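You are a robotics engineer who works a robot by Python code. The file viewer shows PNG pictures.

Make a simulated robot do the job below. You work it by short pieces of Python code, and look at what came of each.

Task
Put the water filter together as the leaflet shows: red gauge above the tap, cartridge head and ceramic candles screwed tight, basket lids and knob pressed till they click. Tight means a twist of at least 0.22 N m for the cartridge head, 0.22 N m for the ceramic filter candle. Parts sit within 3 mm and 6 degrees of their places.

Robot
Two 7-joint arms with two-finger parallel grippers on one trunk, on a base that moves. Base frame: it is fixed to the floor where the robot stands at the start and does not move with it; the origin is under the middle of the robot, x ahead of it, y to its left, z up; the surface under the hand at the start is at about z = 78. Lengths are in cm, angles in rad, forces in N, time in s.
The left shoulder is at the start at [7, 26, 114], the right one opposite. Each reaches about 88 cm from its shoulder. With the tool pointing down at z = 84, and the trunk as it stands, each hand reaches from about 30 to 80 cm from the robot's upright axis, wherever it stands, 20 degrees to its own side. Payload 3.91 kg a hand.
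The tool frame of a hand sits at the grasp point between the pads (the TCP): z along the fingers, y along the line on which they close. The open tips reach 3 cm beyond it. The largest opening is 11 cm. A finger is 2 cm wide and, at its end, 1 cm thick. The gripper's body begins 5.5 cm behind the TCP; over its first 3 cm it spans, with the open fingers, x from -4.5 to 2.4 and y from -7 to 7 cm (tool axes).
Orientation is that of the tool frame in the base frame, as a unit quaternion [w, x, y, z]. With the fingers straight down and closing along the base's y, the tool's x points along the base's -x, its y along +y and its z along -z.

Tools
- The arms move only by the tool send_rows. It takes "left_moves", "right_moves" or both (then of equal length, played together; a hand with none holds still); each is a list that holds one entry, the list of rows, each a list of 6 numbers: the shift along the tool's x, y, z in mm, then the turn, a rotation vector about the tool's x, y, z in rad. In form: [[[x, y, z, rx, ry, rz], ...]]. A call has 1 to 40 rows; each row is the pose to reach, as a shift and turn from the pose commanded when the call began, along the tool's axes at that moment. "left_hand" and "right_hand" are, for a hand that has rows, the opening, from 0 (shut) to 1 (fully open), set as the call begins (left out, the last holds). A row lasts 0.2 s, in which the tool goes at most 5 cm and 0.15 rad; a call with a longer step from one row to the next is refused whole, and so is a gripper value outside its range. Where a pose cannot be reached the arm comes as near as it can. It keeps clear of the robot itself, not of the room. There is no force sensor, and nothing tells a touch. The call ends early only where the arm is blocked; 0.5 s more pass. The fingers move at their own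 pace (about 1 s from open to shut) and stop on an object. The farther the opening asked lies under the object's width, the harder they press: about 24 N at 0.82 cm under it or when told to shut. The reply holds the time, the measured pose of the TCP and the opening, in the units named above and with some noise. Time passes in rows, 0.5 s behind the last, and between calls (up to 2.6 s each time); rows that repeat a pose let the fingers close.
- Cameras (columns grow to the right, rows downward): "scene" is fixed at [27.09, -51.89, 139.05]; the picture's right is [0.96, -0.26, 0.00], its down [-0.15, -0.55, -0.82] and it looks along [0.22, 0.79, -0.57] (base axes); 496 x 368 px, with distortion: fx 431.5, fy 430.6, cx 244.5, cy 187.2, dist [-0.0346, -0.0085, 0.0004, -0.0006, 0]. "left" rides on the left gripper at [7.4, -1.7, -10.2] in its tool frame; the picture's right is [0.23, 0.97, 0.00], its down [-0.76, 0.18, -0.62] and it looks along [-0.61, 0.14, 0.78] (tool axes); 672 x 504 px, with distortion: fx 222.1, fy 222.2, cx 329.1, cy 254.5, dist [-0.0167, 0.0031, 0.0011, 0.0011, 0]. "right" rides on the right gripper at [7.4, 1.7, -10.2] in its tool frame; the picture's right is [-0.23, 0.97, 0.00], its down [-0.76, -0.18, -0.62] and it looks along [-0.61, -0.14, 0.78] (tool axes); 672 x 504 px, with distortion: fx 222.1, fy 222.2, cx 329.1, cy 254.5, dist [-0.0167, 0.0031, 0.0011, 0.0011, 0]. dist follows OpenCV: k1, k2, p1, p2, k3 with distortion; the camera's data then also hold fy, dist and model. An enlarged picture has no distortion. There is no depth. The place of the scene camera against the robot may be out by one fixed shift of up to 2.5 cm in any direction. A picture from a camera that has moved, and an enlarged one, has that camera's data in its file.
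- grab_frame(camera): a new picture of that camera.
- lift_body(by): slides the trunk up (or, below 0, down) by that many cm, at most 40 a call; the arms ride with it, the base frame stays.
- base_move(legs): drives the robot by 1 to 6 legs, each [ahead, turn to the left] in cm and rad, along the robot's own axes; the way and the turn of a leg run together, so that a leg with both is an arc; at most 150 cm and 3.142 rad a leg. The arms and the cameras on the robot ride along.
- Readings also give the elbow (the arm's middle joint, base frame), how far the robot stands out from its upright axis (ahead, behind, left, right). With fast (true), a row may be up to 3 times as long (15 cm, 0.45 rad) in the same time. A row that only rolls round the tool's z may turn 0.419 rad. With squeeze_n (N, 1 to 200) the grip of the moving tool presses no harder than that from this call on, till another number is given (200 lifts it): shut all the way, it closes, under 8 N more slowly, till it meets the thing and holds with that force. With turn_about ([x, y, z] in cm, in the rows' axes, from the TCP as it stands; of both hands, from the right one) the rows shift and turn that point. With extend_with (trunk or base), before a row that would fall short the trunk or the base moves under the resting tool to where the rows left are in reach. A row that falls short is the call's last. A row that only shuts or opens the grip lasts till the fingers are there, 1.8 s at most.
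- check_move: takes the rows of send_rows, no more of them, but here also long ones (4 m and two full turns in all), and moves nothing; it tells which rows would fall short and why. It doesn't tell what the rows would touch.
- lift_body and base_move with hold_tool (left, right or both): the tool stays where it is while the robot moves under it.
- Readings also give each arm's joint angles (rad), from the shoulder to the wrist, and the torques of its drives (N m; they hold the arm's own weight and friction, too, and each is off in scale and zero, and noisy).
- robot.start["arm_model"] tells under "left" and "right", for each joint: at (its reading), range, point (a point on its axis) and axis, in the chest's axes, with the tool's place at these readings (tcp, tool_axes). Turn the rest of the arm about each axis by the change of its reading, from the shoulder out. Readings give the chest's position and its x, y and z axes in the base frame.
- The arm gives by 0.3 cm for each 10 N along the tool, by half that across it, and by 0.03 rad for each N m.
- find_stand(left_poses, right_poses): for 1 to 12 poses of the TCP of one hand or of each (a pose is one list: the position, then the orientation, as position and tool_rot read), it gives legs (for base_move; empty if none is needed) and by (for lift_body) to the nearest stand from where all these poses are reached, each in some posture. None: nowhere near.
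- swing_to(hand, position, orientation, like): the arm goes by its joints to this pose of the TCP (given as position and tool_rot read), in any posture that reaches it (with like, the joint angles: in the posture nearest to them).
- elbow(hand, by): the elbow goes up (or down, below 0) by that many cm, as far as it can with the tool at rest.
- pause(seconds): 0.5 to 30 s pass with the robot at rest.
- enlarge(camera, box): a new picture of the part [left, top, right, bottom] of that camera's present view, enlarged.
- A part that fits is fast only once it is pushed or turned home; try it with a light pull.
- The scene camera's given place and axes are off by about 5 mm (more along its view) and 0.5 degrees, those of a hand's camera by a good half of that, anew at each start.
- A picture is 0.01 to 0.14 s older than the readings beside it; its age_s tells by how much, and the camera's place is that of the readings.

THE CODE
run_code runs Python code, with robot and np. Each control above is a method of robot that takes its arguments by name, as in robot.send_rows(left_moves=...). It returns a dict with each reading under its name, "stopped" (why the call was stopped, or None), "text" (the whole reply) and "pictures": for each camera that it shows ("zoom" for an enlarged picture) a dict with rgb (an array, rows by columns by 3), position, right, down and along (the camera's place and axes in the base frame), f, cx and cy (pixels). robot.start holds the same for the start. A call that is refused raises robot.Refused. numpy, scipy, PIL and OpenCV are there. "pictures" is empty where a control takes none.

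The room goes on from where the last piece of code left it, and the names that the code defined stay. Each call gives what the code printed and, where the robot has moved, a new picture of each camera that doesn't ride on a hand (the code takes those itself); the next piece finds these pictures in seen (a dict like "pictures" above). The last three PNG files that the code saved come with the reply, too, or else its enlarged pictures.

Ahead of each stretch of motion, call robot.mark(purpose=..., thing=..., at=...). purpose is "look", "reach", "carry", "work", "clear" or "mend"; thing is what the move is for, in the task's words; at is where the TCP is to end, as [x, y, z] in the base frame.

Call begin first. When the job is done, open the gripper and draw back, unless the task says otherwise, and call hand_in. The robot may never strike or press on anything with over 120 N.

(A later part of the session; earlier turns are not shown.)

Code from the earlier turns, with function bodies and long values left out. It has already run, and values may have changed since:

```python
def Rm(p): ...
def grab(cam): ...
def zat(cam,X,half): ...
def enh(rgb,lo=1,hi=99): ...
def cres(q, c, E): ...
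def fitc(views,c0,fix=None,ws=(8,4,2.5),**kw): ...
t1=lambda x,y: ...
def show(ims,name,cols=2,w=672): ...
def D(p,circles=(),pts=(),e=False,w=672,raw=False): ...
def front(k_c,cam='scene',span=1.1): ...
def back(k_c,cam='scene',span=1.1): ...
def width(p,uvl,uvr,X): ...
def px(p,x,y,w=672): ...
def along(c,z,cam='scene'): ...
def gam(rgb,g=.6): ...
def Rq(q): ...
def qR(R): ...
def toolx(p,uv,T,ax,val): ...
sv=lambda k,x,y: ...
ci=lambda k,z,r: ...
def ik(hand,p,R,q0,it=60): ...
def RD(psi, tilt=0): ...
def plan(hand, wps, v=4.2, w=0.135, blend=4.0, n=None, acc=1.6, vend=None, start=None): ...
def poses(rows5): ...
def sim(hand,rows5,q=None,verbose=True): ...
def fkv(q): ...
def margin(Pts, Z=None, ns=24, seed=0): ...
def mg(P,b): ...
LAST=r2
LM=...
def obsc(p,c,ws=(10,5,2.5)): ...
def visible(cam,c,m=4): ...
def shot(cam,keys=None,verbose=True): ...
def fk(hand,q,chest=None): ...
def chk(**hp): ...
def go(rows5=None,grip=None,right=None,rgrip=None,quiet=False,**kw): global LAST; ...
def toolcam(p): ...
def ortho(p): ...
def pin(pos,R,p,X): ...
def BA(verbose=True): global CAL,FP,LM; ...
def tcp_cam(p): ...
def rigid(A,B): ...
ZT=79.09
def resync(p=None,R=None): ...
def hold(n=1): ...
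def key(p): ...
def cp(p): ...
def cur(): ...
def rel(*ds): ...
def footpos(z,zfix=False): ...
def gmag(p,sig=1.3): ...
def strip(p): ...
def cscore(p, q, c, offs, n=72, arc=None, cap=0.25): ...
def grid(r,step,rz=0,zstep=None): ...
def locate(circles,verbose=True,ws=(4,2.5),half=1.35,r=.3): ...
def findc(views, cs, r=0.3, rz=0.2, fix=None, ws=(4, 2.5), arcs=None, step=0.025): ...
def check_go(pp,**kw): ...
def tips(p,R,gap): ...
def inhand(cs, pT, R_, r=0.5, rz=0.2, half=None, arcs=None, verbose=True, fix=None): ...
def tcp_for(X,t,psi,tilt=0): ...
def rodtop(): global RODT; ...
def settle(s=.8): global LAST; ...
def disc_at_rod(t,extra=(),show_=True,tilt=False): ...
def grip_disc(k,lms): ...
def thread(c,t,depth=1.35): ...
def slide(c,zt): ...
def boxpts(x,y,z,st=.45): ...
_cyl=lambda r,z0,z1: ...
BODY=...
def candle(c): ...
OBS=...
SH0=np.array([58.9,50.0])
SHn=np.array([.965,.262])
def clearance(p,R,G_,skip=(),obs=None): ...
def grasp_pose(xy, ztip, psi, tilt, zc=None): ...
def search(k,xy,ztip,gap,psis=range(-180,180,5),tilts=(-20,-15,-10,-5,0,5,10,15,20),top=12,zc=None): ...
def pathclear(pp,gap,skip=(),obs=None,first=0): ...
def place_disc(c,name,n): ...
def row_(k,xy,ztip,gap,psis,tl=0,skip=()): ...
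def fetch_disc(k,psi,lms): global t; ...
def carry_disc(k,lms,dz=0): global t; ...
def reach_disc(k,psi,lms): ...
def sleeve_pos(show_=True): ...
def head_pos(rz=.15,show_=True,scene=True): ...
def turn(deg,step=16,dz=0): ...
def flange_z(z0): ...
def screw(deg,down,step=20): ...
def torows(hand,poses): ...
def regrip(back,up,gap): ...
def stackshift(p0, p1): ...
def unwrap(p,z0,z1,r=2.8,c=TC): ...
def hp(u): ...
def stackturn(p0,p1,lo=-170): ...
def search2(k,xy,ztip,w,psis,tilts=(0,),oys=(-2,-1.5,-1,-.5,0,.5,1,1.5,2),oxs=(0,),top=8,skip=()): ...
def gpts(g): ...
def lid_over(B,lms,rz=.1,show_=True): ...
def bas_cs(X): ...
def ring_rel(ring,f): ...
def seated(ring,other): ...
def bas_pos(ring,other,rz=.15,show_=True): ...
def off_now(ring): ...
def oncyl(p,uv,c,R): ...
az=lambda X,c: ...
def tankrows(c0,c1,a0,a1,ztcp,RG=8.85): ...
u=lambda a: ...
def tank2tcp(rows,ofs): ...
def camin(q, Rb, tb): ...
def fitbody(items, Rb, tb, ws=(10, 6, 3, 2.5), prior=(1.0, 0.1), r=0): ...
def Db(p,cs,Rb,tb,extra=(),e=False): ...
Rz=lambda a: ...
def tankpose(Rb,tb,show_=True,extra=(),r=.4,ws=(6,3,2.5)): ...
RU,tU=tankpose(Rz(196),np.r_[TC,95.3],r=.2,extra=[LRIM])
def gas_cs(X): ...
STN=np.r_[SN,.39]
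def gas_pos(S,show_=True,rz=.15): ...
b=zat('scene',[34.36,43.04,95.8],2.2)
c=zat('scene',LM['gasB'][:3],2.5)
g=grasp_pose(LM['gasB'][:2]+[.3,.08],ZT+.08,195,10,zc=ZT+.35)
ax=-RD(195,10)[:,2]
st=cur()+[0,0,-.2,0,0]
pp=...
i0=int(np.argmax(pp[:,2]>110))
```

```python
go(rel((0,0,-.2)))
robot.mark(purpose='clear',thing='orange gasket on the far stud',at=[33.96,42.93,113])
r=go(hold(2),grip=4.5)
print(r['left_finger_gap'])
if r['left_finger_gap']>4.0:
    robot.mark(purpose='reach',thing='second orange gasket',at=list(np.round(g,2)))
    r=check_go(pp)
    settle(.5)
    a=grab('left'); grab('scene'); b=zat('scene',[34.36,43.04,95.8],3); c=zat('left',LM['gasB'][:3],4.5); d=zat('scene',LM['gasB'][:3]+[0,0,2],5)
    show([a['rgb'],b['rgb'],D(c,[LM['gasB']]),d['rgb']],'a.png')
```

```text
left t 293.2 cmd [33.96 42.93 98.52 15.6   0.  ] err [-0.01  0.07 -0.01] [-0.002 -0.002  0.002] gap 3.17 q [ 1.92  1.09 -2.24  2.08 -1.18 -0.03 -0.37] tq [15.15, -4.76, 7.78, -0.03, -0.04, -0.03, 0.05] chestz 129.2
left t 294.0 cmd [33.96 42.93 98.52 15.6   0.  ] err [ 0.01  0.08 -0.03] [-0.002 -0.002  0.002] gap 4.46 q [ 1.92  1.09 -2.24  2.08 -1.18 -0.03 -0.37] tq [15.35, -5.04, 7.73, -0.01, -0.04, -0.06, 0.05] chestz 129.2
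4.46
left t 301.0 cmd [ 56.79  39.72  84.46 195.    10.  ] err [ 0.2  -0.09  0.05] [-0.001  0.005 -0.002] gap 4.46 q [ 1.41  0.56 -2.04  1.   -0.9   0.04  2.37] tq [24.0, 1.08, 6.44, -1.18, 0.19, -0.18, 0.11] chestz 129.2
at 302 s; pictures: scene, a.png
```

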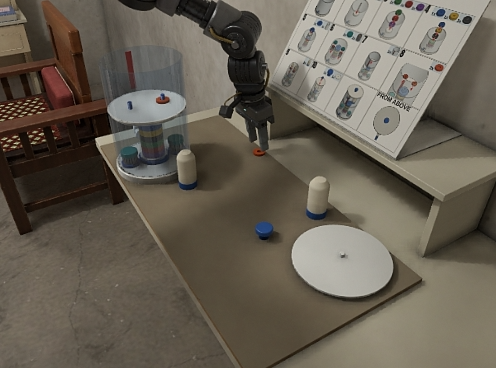

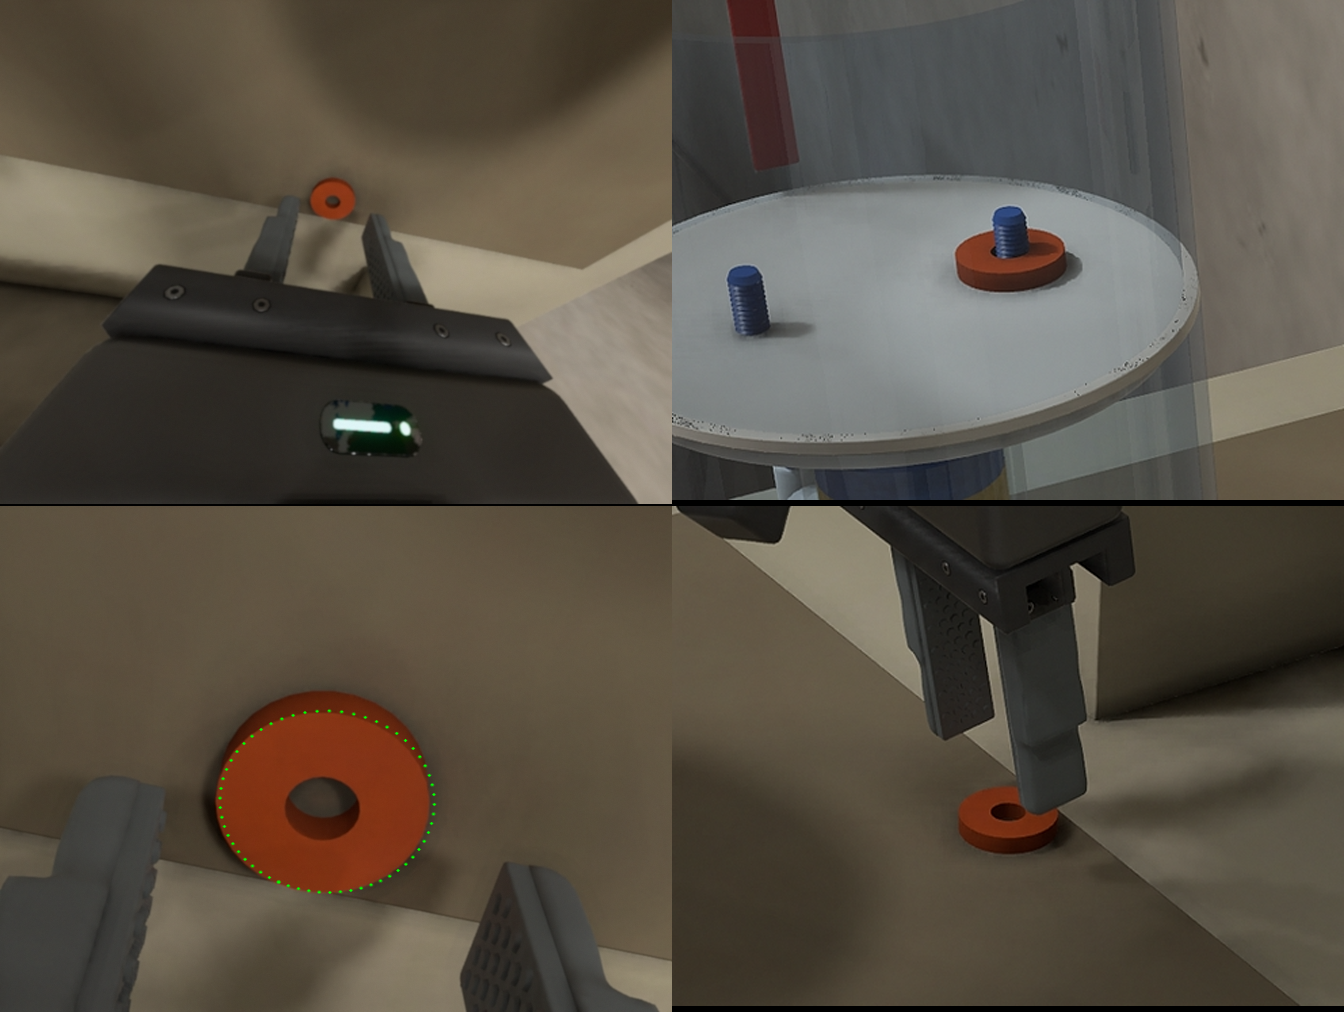

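```python
pT,R_,pics=locate([LM['gasB'],np.r_[LM['gasB'][:3],.555]])
print(R_.T@(LM['gasB'][:3]-pT))
d=zat('scene',LM['gasB'][:3]+[0,0,1.5],3.5)
show([D(pics[0][0],[LM['gasB']]),D(d,[LM['gasB']],pts=tips(pT,R_,4.46))],'a.png')
```

```text
located nz [ 0.057 -0.009 -0.061  0.    -0.    -0.   ] inl [95, 100] tcp [56.841 39.784 84.46 ] tcp-cmd [ 0.051  0.061 -0.005] rot err [ 0.     0.003 -0.003]
[ 0.312 -0.048  4.785]
at 302 s; pictures: a.png
```

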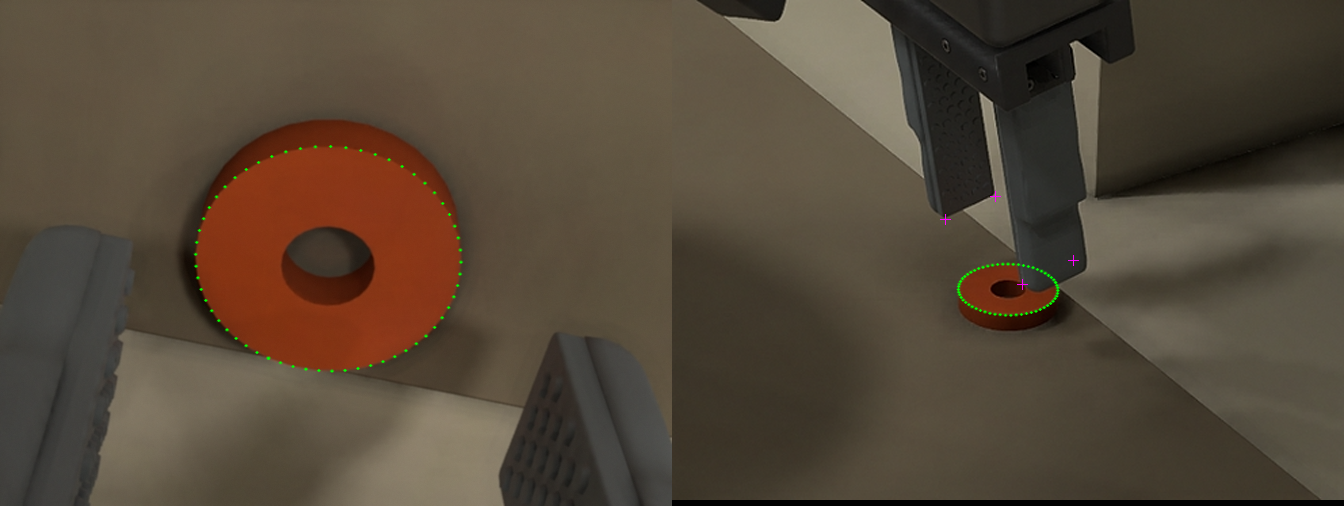

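```python
g2=g+[.08,-.02,-.01]
r=check_go(plan('left',[(*g2,195,10)],acc=1.2,vend=.6))
settle(.5)
pT,R_,pics=locate([LM['gasB'],np.r_[LM['gasB'][:3],.555]])
print(R_.T@(LM['gasB'][:3]-pT),'tips z',[round(t[2]-ZT,2) for t in tips(pT,R_,4.46)])
grab('scene'); d=zat('scene',LM['gasB'][:3]+[0,0,.5],3)
show([D(pics[0][0],[LM['gasB']]),D(d,[LM['gasB']],pts=tips(pT,R_,4.46))],'a.png')
```

```text
left t 302.6 cmd [ 57.24  39.8   82.29 195.    10.  ] err [ 0.18 -0.16 -0.04] [ 0.001  0.005 -0.002] gap 4.46 q [ 1.36  0.52 -2.04  0.91 -0.87  0.07  2.34] tq [24.66, 0.82, 5.49, -1.37, 0.21, -0.19, 0.04] chestz 129.2
located nz [ 0.069 -0.05   0.066  0.    -0.     0.   ] inl [92, 94] tcp [57.26  39.813 82.329] tcp-cmd [0.021 0.011 0.041] rot err [ 0.002  0.004 -0.002]
[0.352 0.028 2.615] tips z [np.float64(0.13), np.float64(0.11), np.float64(0.45), np.float64(0.44)]
at 303 s; pictures: scene, a.png
```

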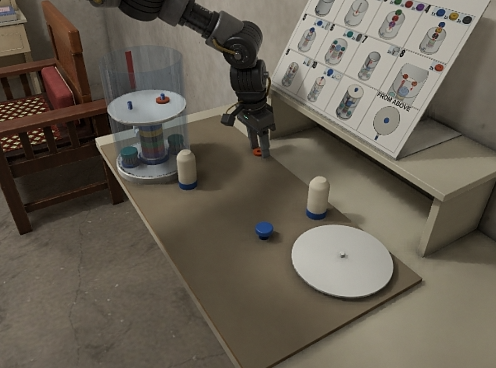

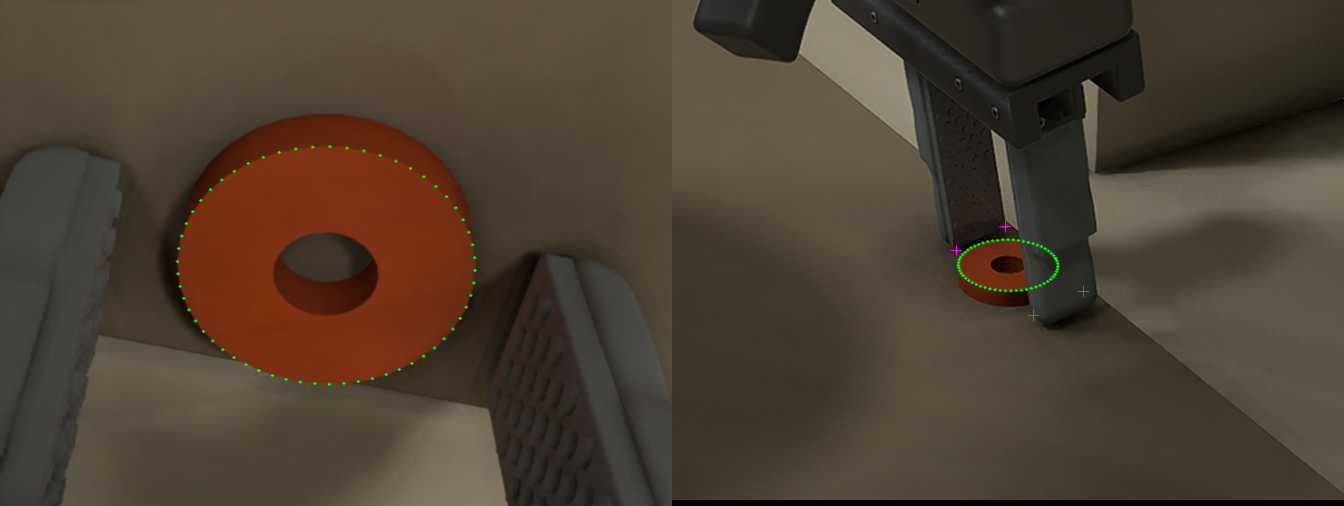

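```python
r=go(np.vstack([rel((0,0,-.07))]*5),grip=0,squeeze_n=5)
for i in range(3):
    if r['left_finger_gap']>3.3: r=go(hold(2))
pT,R_,pics=locate([LM['gasB'],np.r_[LM['gasB'][:3],.555]])
tG=R_.T@(LM['gasB'][:3]-pT); print(tG,'tips z',[round(t[2]-ZT,2) for t in tips(pT,R_,3.2)])
grab('scene'); d=zat('scene',LM['gasB'][:3]+[0,0,.5],3)
show([D(pics[0][0],[LM['gasB']]),D(d,[LM['gasB']])],'a.png')
# plan the placing
fin=tcp_for([*STN[:2],95.32+.6+.25],tG,15.6,10); print(fin)
G_=gpts(3.2)
def tankclear(p,psi,tilt,gap):
    W=gpts(gap)@RD(psi,tilt).T+p; rr=np.hypot(W[:,0]-tU[0],W[:,1]-tU[1]); 
    dr=np.maximum(8.625-rr,rr-9.065); dz=W[:,2]-106.39
    d=np.where(dz>0,np.hypot(np.maximum(dr,0),dz),dr); i=d.argmin(); return round(d[i],2),np.round(gpts(gap)[i],1)
for dz in (0,.3,.6,1,1.5,2,3,5,8,10): print(dz,tankclear(fin+[0,0,dz],15.6,10,3.2),tankclear(fin+[0,0,dz],15.6,10,4.5))
```

```text
left t 305.5 cmd [ 57.24  39.8   82.22 195.    10.  ] err [ 0.14 -0.1   0.04] [ 0.001  0.005 -0.002] gap 3.16 q [ 1.35  0.52 -2.04  0.9  -0.87  0.07  2.33] tq [24.78, 0.93, 5.77, -1.36, 0.16, -0.14, 0.04] chestz 129.2
located nz [ 0.114 -0.046 -0.022  0.001 -0.001 -0.   ] inl [85, 72] tcp [57.219 39.847 82.252] tcp-cmd [-0.019  0.045  0.034] rot err [ 0.002  0.004 -0.001]
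[ 0.309 -0.016  2.544] tips z [np.float64(0.05), np.float64(0.04), np.float64(0.37), np.float64(0.36)]
[26.797 40.893 98.729]
0 (np.float64(0.92), array([-2.4,  5.6, -5.5])) (np.float64(0.92), array([-2.4,  5.6, -5.5]))
0.3 (np.float64(0.92), array([-2.4,  5.6, -5.5])) (np.float64(0.92), array([-2.4,  5.6, -5.5]))
0.6 (np.float64(0.92), array([-2.4,  5.6, -5.5])) (np.float64(0.92), array([-2.4,  5.6, -5.5]))
1 (np.float64(0.92), array([-2.4,  5.6, -5.5])) (np.float64(0.92), array([-2.4,  5.6, -5.5]))
1.5 (np.float64(0.92), array([-2.4,  5.6, -5.5])) (np.float64(0.92), array([-2.4,  5.6, -5.5]))
2 (np.float64(0.93), array([-2.4,  5.6, -5.5])) (np.float64(0.93), array([-2.4,  5.6, -5.5]))
3 (np.float64(1.49), array([-2.4,  5.6, -5.5])) (np.float64(1.49), array([-2.4,  5.6, -5.5]))
5 (np.float64(2.63), array([-1. ,  2.7,  3. ])) (np.float64(2.31), array([-1. ,  3.3,  3. ]))
8 (np.float64(2.63), array([-1. ,  2.7,  3. ])) (np.float64(2.31), array([-1. ,  3.3,  3. ]))
10 (np.float64(2.63), array([-1. ,  2.7,  3. ])) (np.float64(2.31), array([-1. ,  3.3,  3. ]))
at 306 s; pictures: scene, a.png
```

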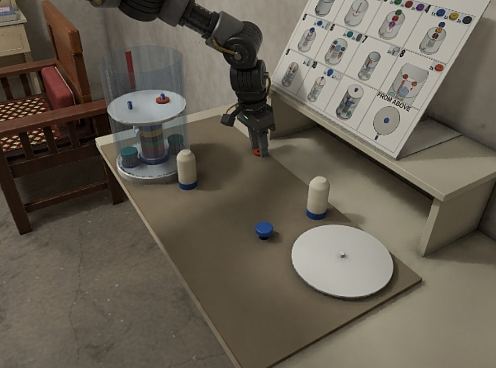

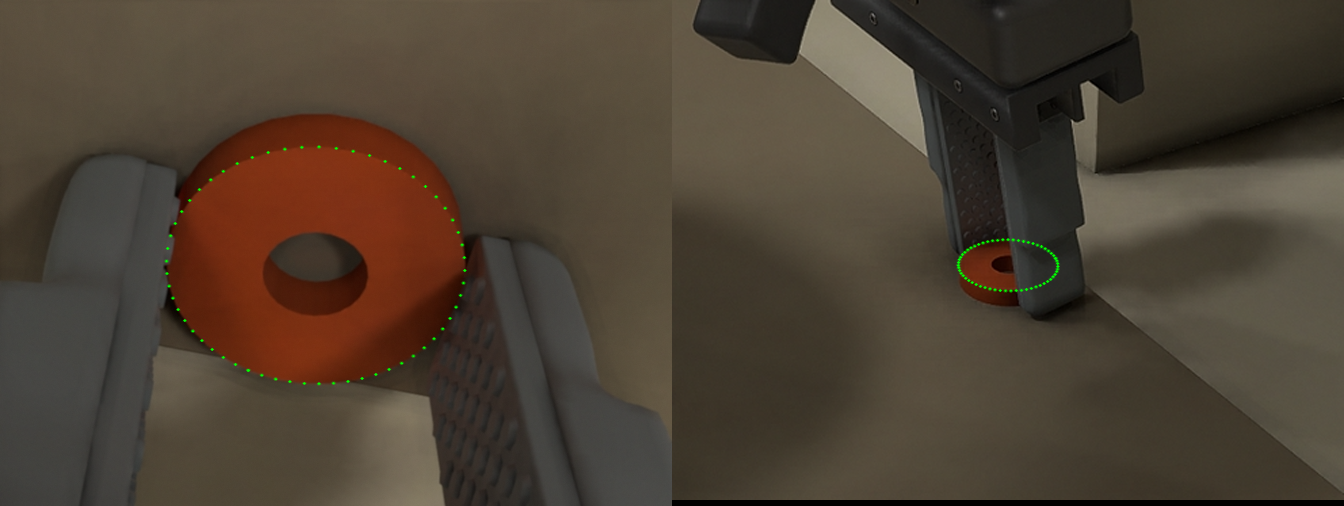

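```python
Bc=BODY[BODY[:,0]>5]
for z in (98.73,99.0,99.3):
    W=Bc@RD(15.6,10).T+[fin[0],fin[1],z]; rr=np.hypot(W[:,0]-tU[0],W[:,1]-tU[1]); dr=np.maximum(8.625-rr,rr-9.065); dz=W[:,2]-106.39
    print(z,np.where(dz>0,np.hypot(np.maximum(dr,0),dz),dr).min(),W[:,2].min())
del OBS['gasB']
pre=tcp_for([*STN[:2],97.1+.6+.6],tG,15.6,10); c0=cur()
pp=plan('left',[(*(c0[:3]+ax*17),195,10),(47,39,112,130,10),(pre[0],pre[1],112.5,15.6,10),(*pre,15.6,10)],blend=[6,6,3],acc=1.0,vend=.8)
print(len(pp),[pathclear(pp[i:i+1],3.2)[:2] for i in range(0,len(pp),2)]); sim('left',pp)
print([tankclear(r[:3],r[3],r[4],3.2)[0] for r in pp[-9:]]); print(np.round(pp[-9:],2))
```

```text
98.73 1.5691360319497365 106.42297876048578
99.0 1.7536770673782855 106.69297876048577
99.3 1.9818454645633232 106.99297876048577
34 [(1.76, 'shelf'), (1.91, 'shelf'), (4.88, 'shelf'), (4.74, 'lower'), (5.84, 'lower'), (8.43, 'lower'), (6.87, 'lower'), (4.8, 'lower'), (2.79, 'lower'), (2.62, 'lower'), (2.69, 'lower'), (2.75, 'lower'), (2.82, 'lower'), (2.89, 'lower'), (1.22, 'lower'), (-5.12, 'lower'), (-5.67, 'lower')]
left 34 q [ 2.029  1.12  -2.291  2.234 -1.259  0.14  -0.263] elbow [ 16.832  58.877 135.501] err 0.0001
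[np.float64(5.23), np.float64(5.28), np.float64(4.86), np.float64(3.12), np.float64(2.63), np.float64(2.63), np.float64(2.1), np.float64(1.15), np.float64(0.97)]
[[ 30.78  40.52 112.4   38.16  10.  ]
 [ 29.43  40.65 112.43  30.49  10.  ]
 [ 28.07  40.77 112.47  22.82  10.  ]
 [ 26.86  40.89 110.77  15.93  10.  ]
 [ 26.8   40.89 107.2   15.6   10.  ]
 [ 26.8   40.89 104.43  15.6   10.  ]
 [ 26.8   40.89 102.45  15.6   10.  ]
 [ 26.8   40.89 101.26  15.6   10.  ]
 [ 26.8   40.89 100.86  15.6   10.  ]]
at 306 s; pictures: none, as the robot has not moved
```

```python
robot.mark(purpose='carry',thing='second orange gasket onto the near stud',at=list(np.round(fin,2)))
r=check_go(pp); settle(.5)
print(r['left_finger_gap'])
o=gas_pos(STN)
```

```text
left t 312.8 cmd [ 26.8   40.89 100.86  15.6   10.  ] err [ 0.13 -0.08  0.  ] [0.002 0.002 0.001] gap 3.16 q [ 2.03  1.12 -2.29  2.26 -1.26  0.14 -0.24] tq [12.83, -6.87, 7.19, -0.34, -0.03, 0.01, 0.01] chestz 128.78
3.16
located nz [0.032 0.102 0.039 0.001 0.002 0.001] inl [24, 10, 14, 18, 40, 92] tcp [ 26.742  40.834 100.771] tcp-cmd [-0.055 -0.059 -0.088] rot err [ 0.002  0.005 -0.001]
gasket [26.643 40.841 98.271  1.6  ] [65, 70, 50, 27] off [-0.018 -0.03 ] stud foot seen [0.014 0.042] [42, 71] bottom over stud top 0.573676443593115 in hand [ 0.353 -0.024  2.477]
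at 313 s; pictures: scene, a.png
```

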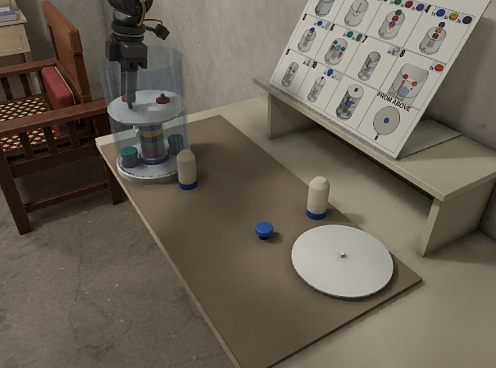

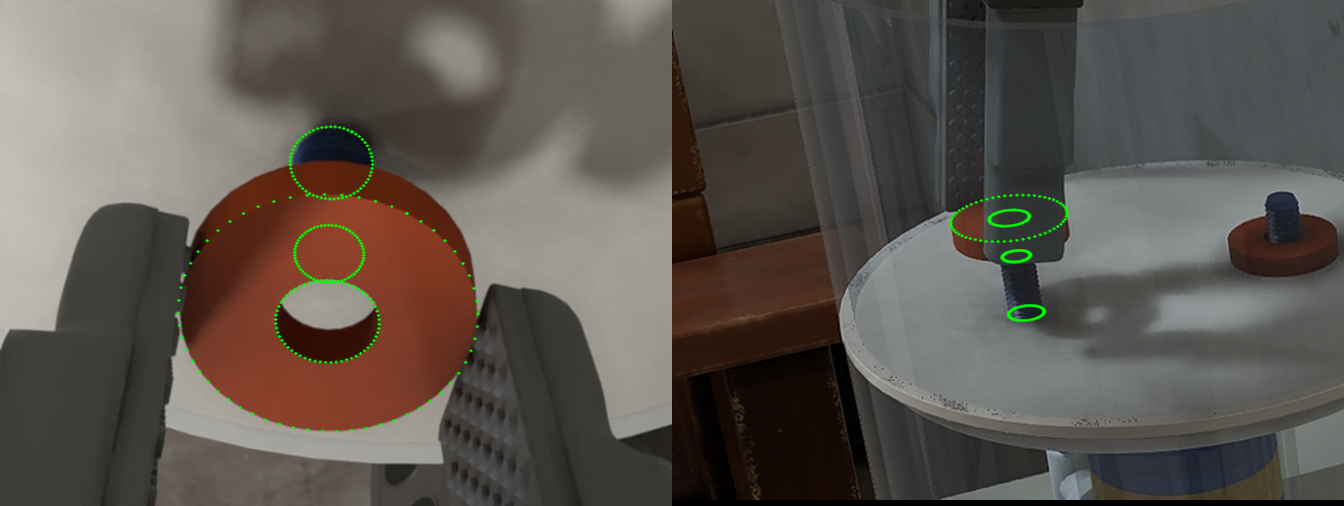

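```python
tG=np.array([.34,-.02,2.5])
r=check_go(rel((.02,.04,-.4),(.02,.04,-.75),(.02,.04,-1.05))); settle(.5)
o=gas_pos(STN,rz=.3)
```

```text
left t 314.3 cmd [26.82 40.93 99.81 15.6  10.  ] err [ 0.11  0.07 -0.14] [ 0.003  0.002 -0.001] gap 3.16 q [ 2.    1.12 -2.3   2.24 -1.24  0.11 -0.26] tq [13.99, -5.34, 7.03, 0.35, -0.1, 0.02, 0.09] chestz 128.79
located nz [ 0.031  0.039  0.182  0.002  0.001 -0.   ] inl [37, 17, 11, 22, 25, 70] tcp [26.723 40.977 99.714] tcp-cmd [-0.095  0.044 -0.095] rot err [ 0.001  0.004 -0.001]
gasket [26.612 40.972 97.194  1.6  ] [70, 87, 45, 20] off [-0.048  0.101] stud foot seen [-0.106 -0.049] [30, 18] bottom over stud top -0.5034599761774814 in hand [ 0.34 -0.02  2.5 ]
at 315 s; pictures: scene, a.png
```

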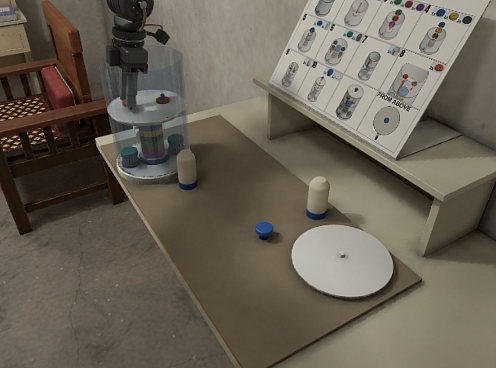

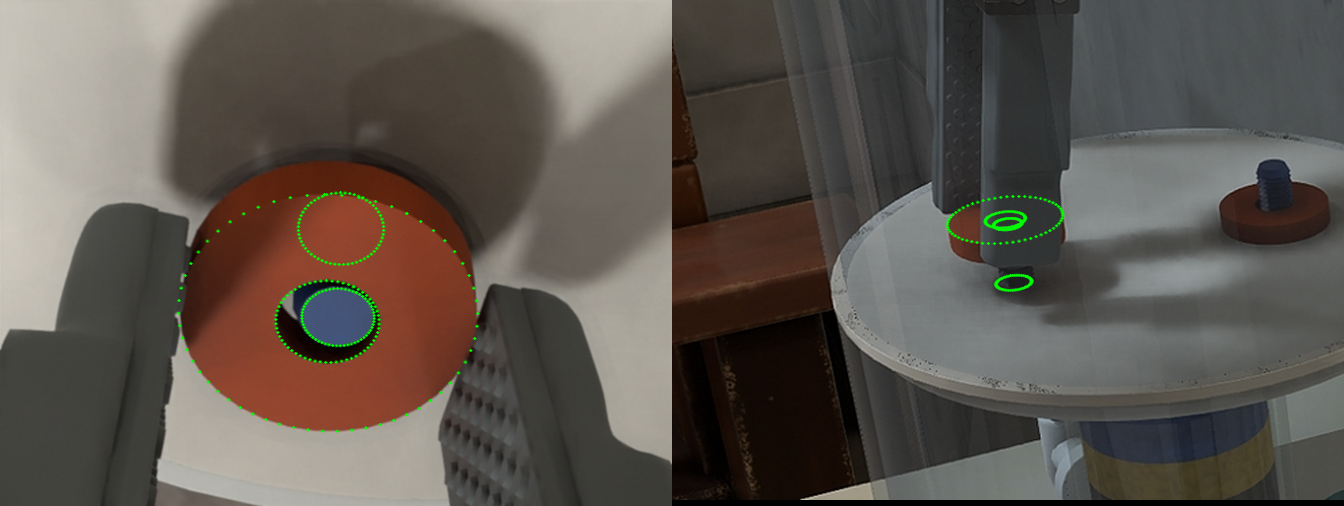

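```python
r=check_go(rel((.01,-.03,-.45),(.02,-.05,-.85),(.02,-.05,-1.08))); settle(.5)
o=gas_pos(STN,rz=.3)
for z0,z1 in [(-5.6,-5.4),(-7.2,-5.6),(-9,-7.2),(-11,-9),(-13,-11),(-15,-13),(-18,-15),(-21,-18),(-25,-21),(-40,-25)]:
    B=BODY[(BODY[:,2]>=z0)&(BODY[:,2]<z1)]
    if len(B): print(z0,z1,B.min(0)[:2],B.max(0)[:2])
for tl in (0,5,8,10,12,15): row_('candA',LM['candA'][:2],82.4,5.5,[-90,-75,-60,-45,-30],tl=tl)
```

```text
left t 315.8 cmd [26.84 40.88 98.73 15.6  10.  ] err [ 0.02 -0.05  0.08] [ 0.003  0.002 -0.001] gap 3.16 q [ 1.97  1.11 -2.3   2.23 -1.22  0.09 -0.26] tq [13.21, -5.03, 6.81, 0.01, -0.07, -0.01, 0.0] chestz 128.79
located nz [ 0.044 -0.047  0.227  0.002  0.001  0.   ] inl [28, 10, 11, 25, 25, 71] tcp [26.751 40.884 98.658] tcp-cmd [-0.086  0.001 -0.071] rot err [ 0.003  0.006 -0.   ]
gasket [26.636 40.883 96.138  1.6  ] [72, 62, 54, 17] off [-0.025  0.012] stud foot seen [-0.162  0.156] [25, 37] bottom over stud top -1.5594454566466567 in hand [ 0.34 -0.02  2.5 ]
-5.6 -5.4 [-2.4 -5.6] [2.4 5.6]
-7.2 -5.6 [-4.5 -5.6] [2.4 5.6]
-9 -7.2 [-4.5 -5.6] [2.4 5.6]
-11 -9 [-4.5 -5.3] [9.808 5.3  ]
-13 -11 [-3.679 -3.695] [10.202  3.694]
-15 -13 [-3.679 -3.695] [3.7   3.694]
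-18 -15 [-5.966 -5.992] [6.    5.991]
-21 -18 [-5.966 -5.992] [6.    5.991]
-25 -21 [-5.966 -5.992] [6.    5.991]
-40 -25 [-5.966 -5.992] [6.    5.991]
candA [(-90, -1.89, 'lower'), (-75, -1.87, 'lower'), (-60, -1.84, 'lower'), (-45, -1.88, 'lower'), (-30, -1.9, 'lower')]
candA [(-90, -0.46, 'lower'), (-75, -0.3, 'lower'), (-60, -0.25, 'lower'), (-45, -0.32, 'lower'), (-30, -0.48, 'lower')]
candA [(-90, 0.44, 'lower'), (-75, 0.65, 'lower'), (-60, 0.72, 'lower'), (-45, 0.64, 'lower'), (-30, 0.41, 'lower')]
candA [(-90, 0.84, 'lower'), (-75, 1.06, 'lower'), (-60, 1.37, 'lower'), (-45, 1.04, 'lower'), (-30, 0.84, 'lower')]
candA [(-90, 1.17, 'lower'), (-75, 1.42, 'lower'), (-60, 1.74, 'lower'), (-45, 1.41, 'lower'), (-30, 1.16, 'lower')]
candA [(-90, 1.67, 'lower'), (-75, 1.98, 'lower'), (-60, 2.31, 'lower'), (-45, 1.96, 'lower'), (-30, 1.63, 'lower')]
at 316 s; pictures: scene, a.png
```

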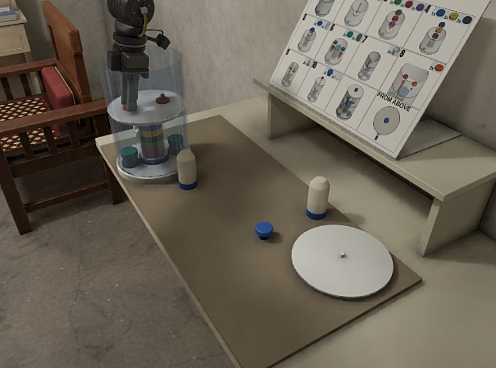

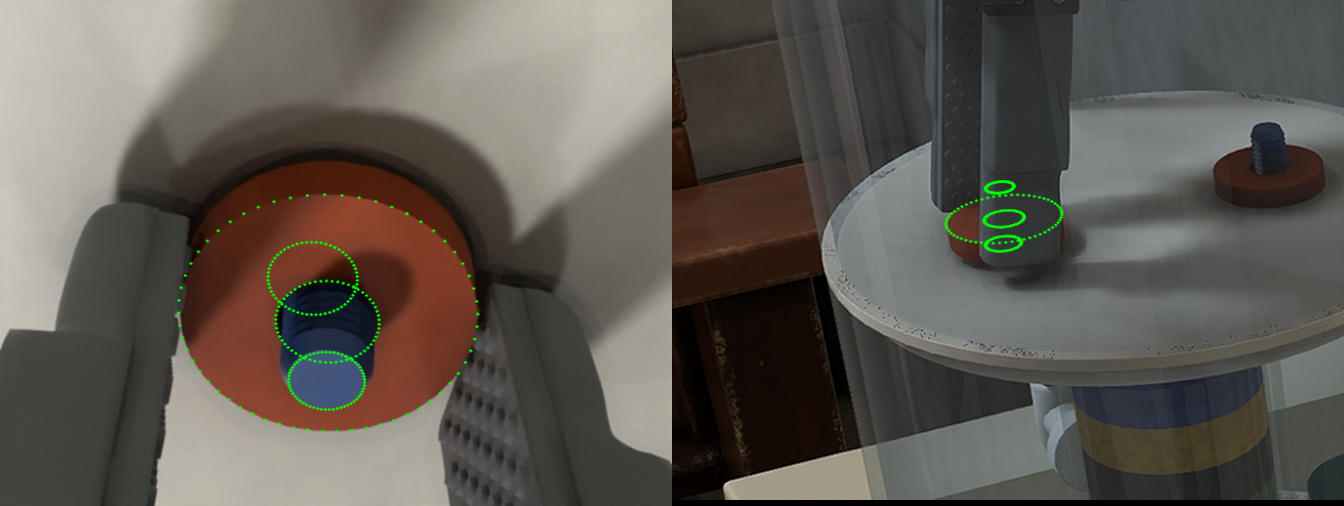

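```python
st=cur()
def test(wps):
    pp=plan('left',wps,v=14,w=.45,acc=10,blend=.1)
    sim('left',pp); return chk(left=pp)
B=LM['candB']
test([(st[0],st[1],113,15.6,10),(50,20,110,120,0),(B[0]-1,B[1],100,195,0),(B[0],B[1],85.6,195,0)])
test([(st[0],st[1],113,15.6,10),(50,20,110,120,0),(B[0]-1,B[1],100,195,0),(B[0],B[1],85.6,195,5)])
A=LM['candA']
test([(st[0],st[1],113,15.6,10),(38,28,112,-60,10),(A[0],A[1],85.6,-60,11)])
row_('candB',B[:2],82.6,5.5,[150,165,180,195,210],tl=0)
print(LAST['chest position'])
```

```text
left 11 q [ 1.431 -0.146 -2.56   0.52  -0.752  0.726  2.923] elbow [ 35.735  18.654 121.381] err 0.0928
left hand would fall short: row 11 (row 11: joint 3 at its end (1 is at the shoulder); short by 4.6 cm and 0.0 rad; another posture of the arm reaches the last pose; with extend_with the robot looks for a place from which the rows are in reach)
left 11 q [ 1.408 -0.167 -2.56   0.476 -0.782  0.63   2.883] elbow [ 35.385  17.854 120.567] err 0.0293
every row is in reach
left 8 q [ 1.581  0.512 -2.307  1.787 -1.04  -0.099 -1.375] elbow [ 33.395  42.369 127.399] err 0.0
every row is in reach
candB [(150, 1.53, 'shelf'), (165, 2.12, 'shelf'), (180, 2.1, 'shelf'), (195, 2.18, 'shelf'), (210, 2.1, 'shelf')]
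[-7.14, 0.07, 128.79]
at 316 s; pictures: scene
```

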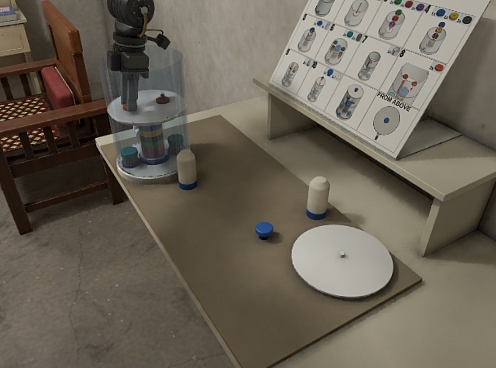

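```python
st=cur(); PS,TL=180,9
gB=np.array([B[0],B[1],85.7])
pp=plan('left',[(st[0],st[1],113,15.6,10),(42,30,111,110,9),(B[0]-2,B[1]+.3,100,PS,TL),(B[0],B[1],92.0,PS,TL)],blend=[3,8,5],vend=1.0)
i0=int(np.argmax(pp[:,2]>110)); print(len(pp),[pathclear(pp[i:i+1],5.8)[:2] for i in range(i0,len(pp),2)])
print([tankclear(r[:3],r[3],r[4],5.8)[0] for r in pp[:7]])
ok=chk(left=np.vstack([pp,[[*gB,PS,TL]]])); sim('left',np.vstack([pp,[[*gB,PS,TL]]]))
```

```text
30 [(0.68, 'lower'), (3.19, 'lower'), (2.87, 'lower'), (2.55, 'lower'), (2.24, 'lower'), (2.01, 'lower'), (4.55, 'lower'), (9.16, 'lower'), (10.5, 'lower'), (12.29, 'shelf'), (9.39, 'shelf'), (6.37, 'shelf'), (3.14, 'candB'), (1.8, 'candB')]
[np.float64(0.93), np.float64(1.83), np.float64(1.96), np.float64(2.23), np.float64(4.25), np.float64(4.0), np.float64(3.58)]
every row is in reach
left 31 q [ 1.358 -0.148 -2.275  0.373 -0.945  0.405  2.359] elbow [ 35.075  17.896 119.313] err 0.0001
at 316 s; pictures: scene
```

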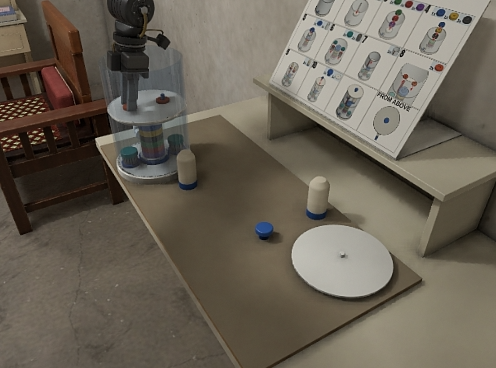

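```python
TL=10
pp=plan('left',[(st[0],st[1],113.5,15.6,10),(42,30,112,110,10),(B[0]-2,B[1]+.3,100,PS,TL),(B[0],B[1],92.0,PS,TL)],blend=[3,8,5],vend=1.0)
robot.mark(purpose='clear',thing='orange gasket on the near stud',at=[st[0],st[1],113.5])
r=go(hold(2),grip=5.8)
if r['left_finger_gap']>4.2:
    robot.mark(purpose='reach',thing='first ceramic candle',at=list(np.round(gB,2)))
    r=check_go(pp); settle(.5)
    a=grab('left'); grab('scene'); b=zat('scene',[30.5,42,95.8],7); c=zat('left',B[:3]-[0,0,3],5.5); d=zat('scene',B[:3]-[0,0,2],8)
    cs=[B,[B[0],B[1],86.7,2.1],[B[0],B[1],ZT,2.2]]
    show([a['rgb'],b['rgb'],D(c,cs),D(d,cs)],'a.png')
```

```text
left t 317.3 cmd [26.84 40.88 98.73 15.6  10.  ] err [ 0.03 -0.02  0.04] [0.002 0.002 0.001] gap 5.75 q [ 1.97  1.11 -2.3   2.23 -1.22  0.09 -0.26] tq [13.64, -5.75, 6.89, 0.25, -0.11, 0.1, 0.04] chestz 128.79
left t 323.7 cmd [ 61.92  12.49  92.   180.    10.  ] err [-0.03 -0.12 -0.1 ] [0.002 0.002 0.   ] gap 5.75 q [ 1.52 -0.   -2.11  0.76 -1.03  0.21  2.45] tq [26.98, -0.91, 4.74, -1.75, 0.17, -0.18, 0.02] chestz 129.06
at 324 s; pictures: scene, a.png
```

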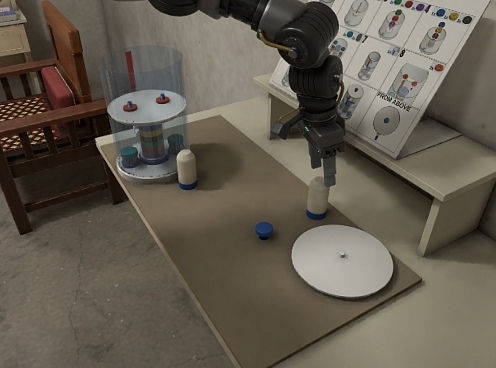

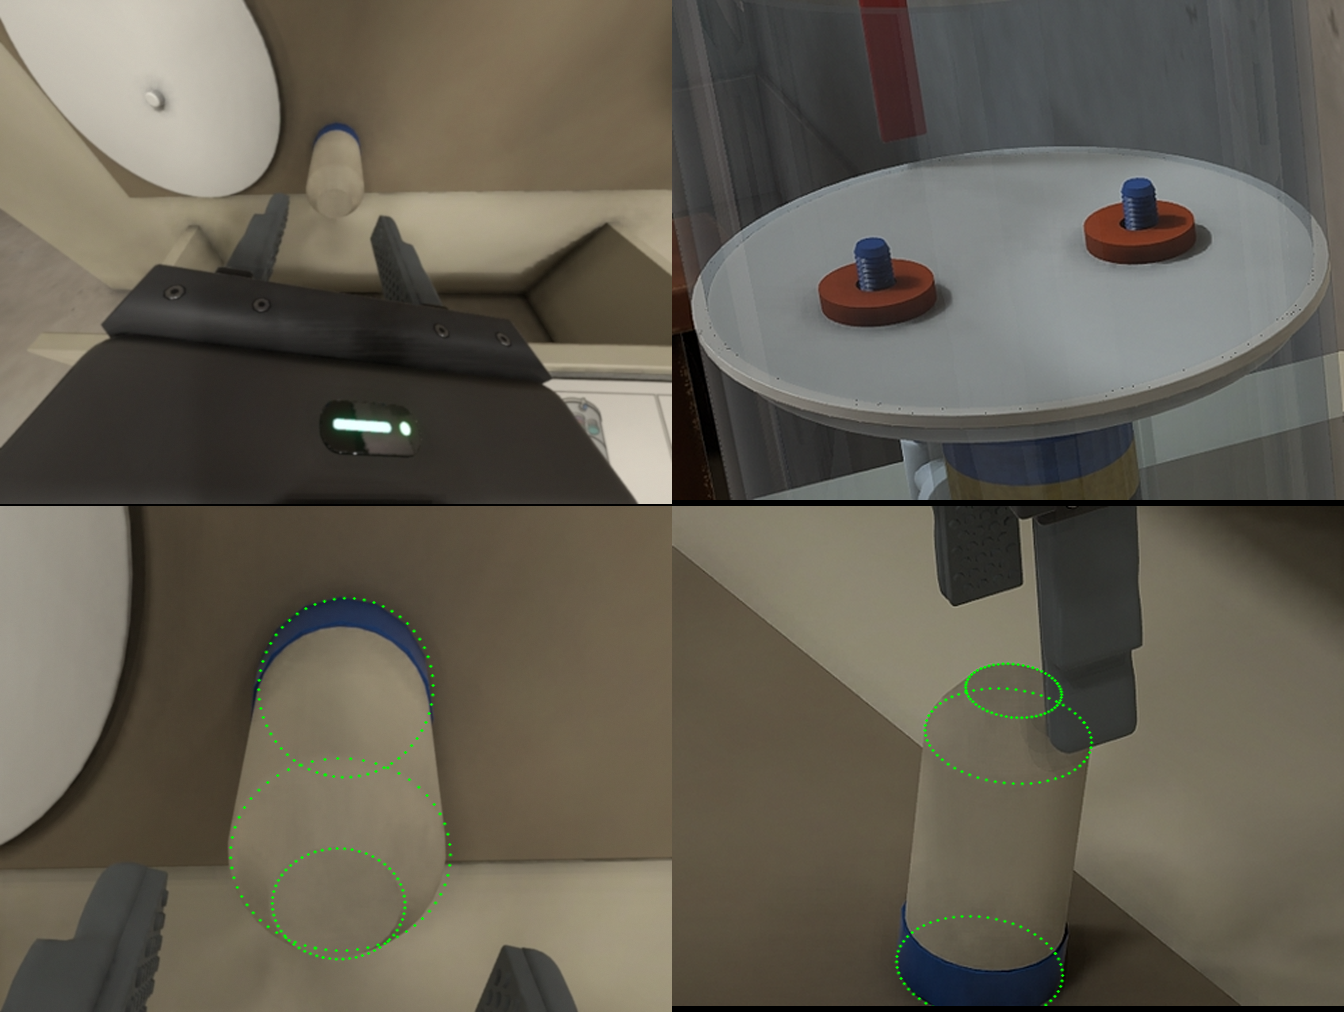

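```python
pT,R_,pics=locate([B,LM['lid'],[B[0],B[1],ZT,2.2]])
print(R_.T@(B[:3]-pT))
c=zat('left',[B[0],B[1],80],3.2); d=zat('scene',[B[0],B[1],80],3.2); e=zat('scene',[A[0],A[1],80],3.2)
cs=lambda X:[[X[0],X[1],ZT,2.2],[X[0],X[1],ZT+1.4,2.2],[X[0],X[1],ZT+1.4,2.1]]
show([D(c,cs(B)),D(d,cs(B)),D(e,cs(A)),enh(zat('left',B[:3],2.8)['rgb'])],'a.png')
```

```text
located nz [ 0.027  0.048 -0.038 -0.001 -0.002 -0.001] inl [91, 62, 30] tcp [61.933 12.494 91.859] tcp-cmd [ 0.013  0.    -0.141] rot err [ 0.004  0.001 -0.001]
[ 0.665 -0.016  3.716]
at 324 s; pictures: a.png
```

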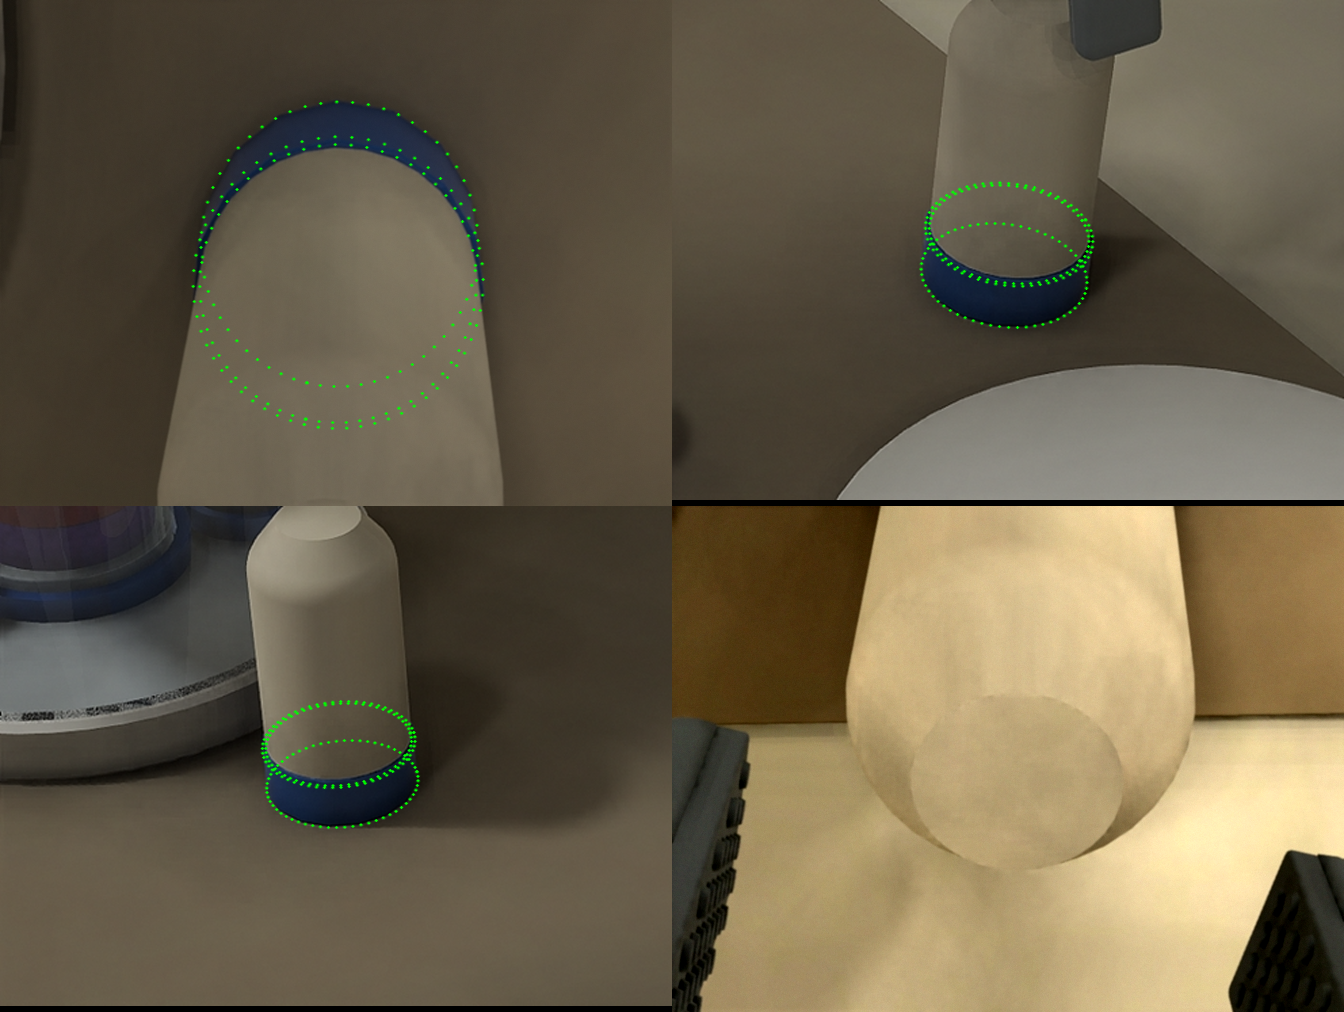

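```python
def near(p,X,w=75):
    d=cp(p)['position']-np.array(X[:3]); a=np.arctan2(d[1],d[0]); return (a-np.radians(w),a+np.radians(w))
for v,X in ((c,B),(d,B),(e,A)):
    print(fitc([v],[X[0],X[1],ZT+1.6,2.1],fix=[0,1],ws=(4,2.5),arc=near(v,X)),fitc([v],[X[0],X[1],ZT,2.2],fix=[0,1],ws=(4,2.5),arc=near(v,X)))
r=check_go(plan('left',[(B[0],B[1],85.8,PS,TL)],acc=1.2,vend=.8)); 
r=go(hold(),grip=0,squeeze_n=200)
settle(.5)
pT,R_,pics=locate([B,LM['lid'],[B[0],B[1],ZT,2.2]])
print(R_.T@(B[:3]-pT), R_.T@(np.r_[B[:2],ZT]-pT))
grab('scene'); c=zat('left',B[:3]-[0,0,3],4.5); d=zat('scene',B[:3]-[0,0,3],7)
cs=[B,[B[0],B[1],ZT+1.6,2.1],[B[0],B[1],ZT,2.2]]
show([D(c,cs),D(d,cs)],'a.png')
```

```text
(array([61.92 , 12.493, 80.644,  2.107]), 0.23854423875936803) (array([61.92 , 12.493, 79.082,  2.182]), 0.5693863198906601)
(array([61.92 , 12.493, 80.67 ,  2.088]), 0.023396473338856985) (array([61.92 , 12.493, 79.058,  2.149]), 0.22448530561902652)
(array([37.049, 30.508, 80.693,  2.089]), 0.23616140949145464) (array([37.049, 30.508, 79.07 ,  2.13 ]), 0.2312800953551531)
left t 325.7 cmd [ 61.92  12.49  85.8  180.    10.  ] err [-0.07 -0.21 -0.11] [ 0.     0.    -0.002] gap 5.75 q [ 1.39 -0.08 -2.17  0.55 -0.96  0.25  2.39] tq [26.66, -1.74, 3.27, -2.22, 0.2, -0.12, 0.02] chestz 129.06
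left t 326.5 cmd [ 61.92  12.49  85.8  180.    10.  ] err [-0.11 -0.19 -0.11] [ 0.002  0.    -0.002] gap 4.06 q [ 1.39 -0.08 -2.16  0.56 -0.96  0.24  2.39] tq [26.43, -1.75, 3.87, -1.83, 0.08, 0.02, 0.02] chestz 129.06
located nz [ 0.124  0.08  -0.128 -0.001  0.001 -0.001] inl [74, 30, 38] tcp [61.892 12.496 85.752] tcp-cmd [-0.028  0.003 -0.048] rot err [ 0.004  0.001 -0.002]
[-0.431  0.006 -2.292] [ 1.126 -0.026  6.566]
at 327 s; pictures: scene, a.png
```

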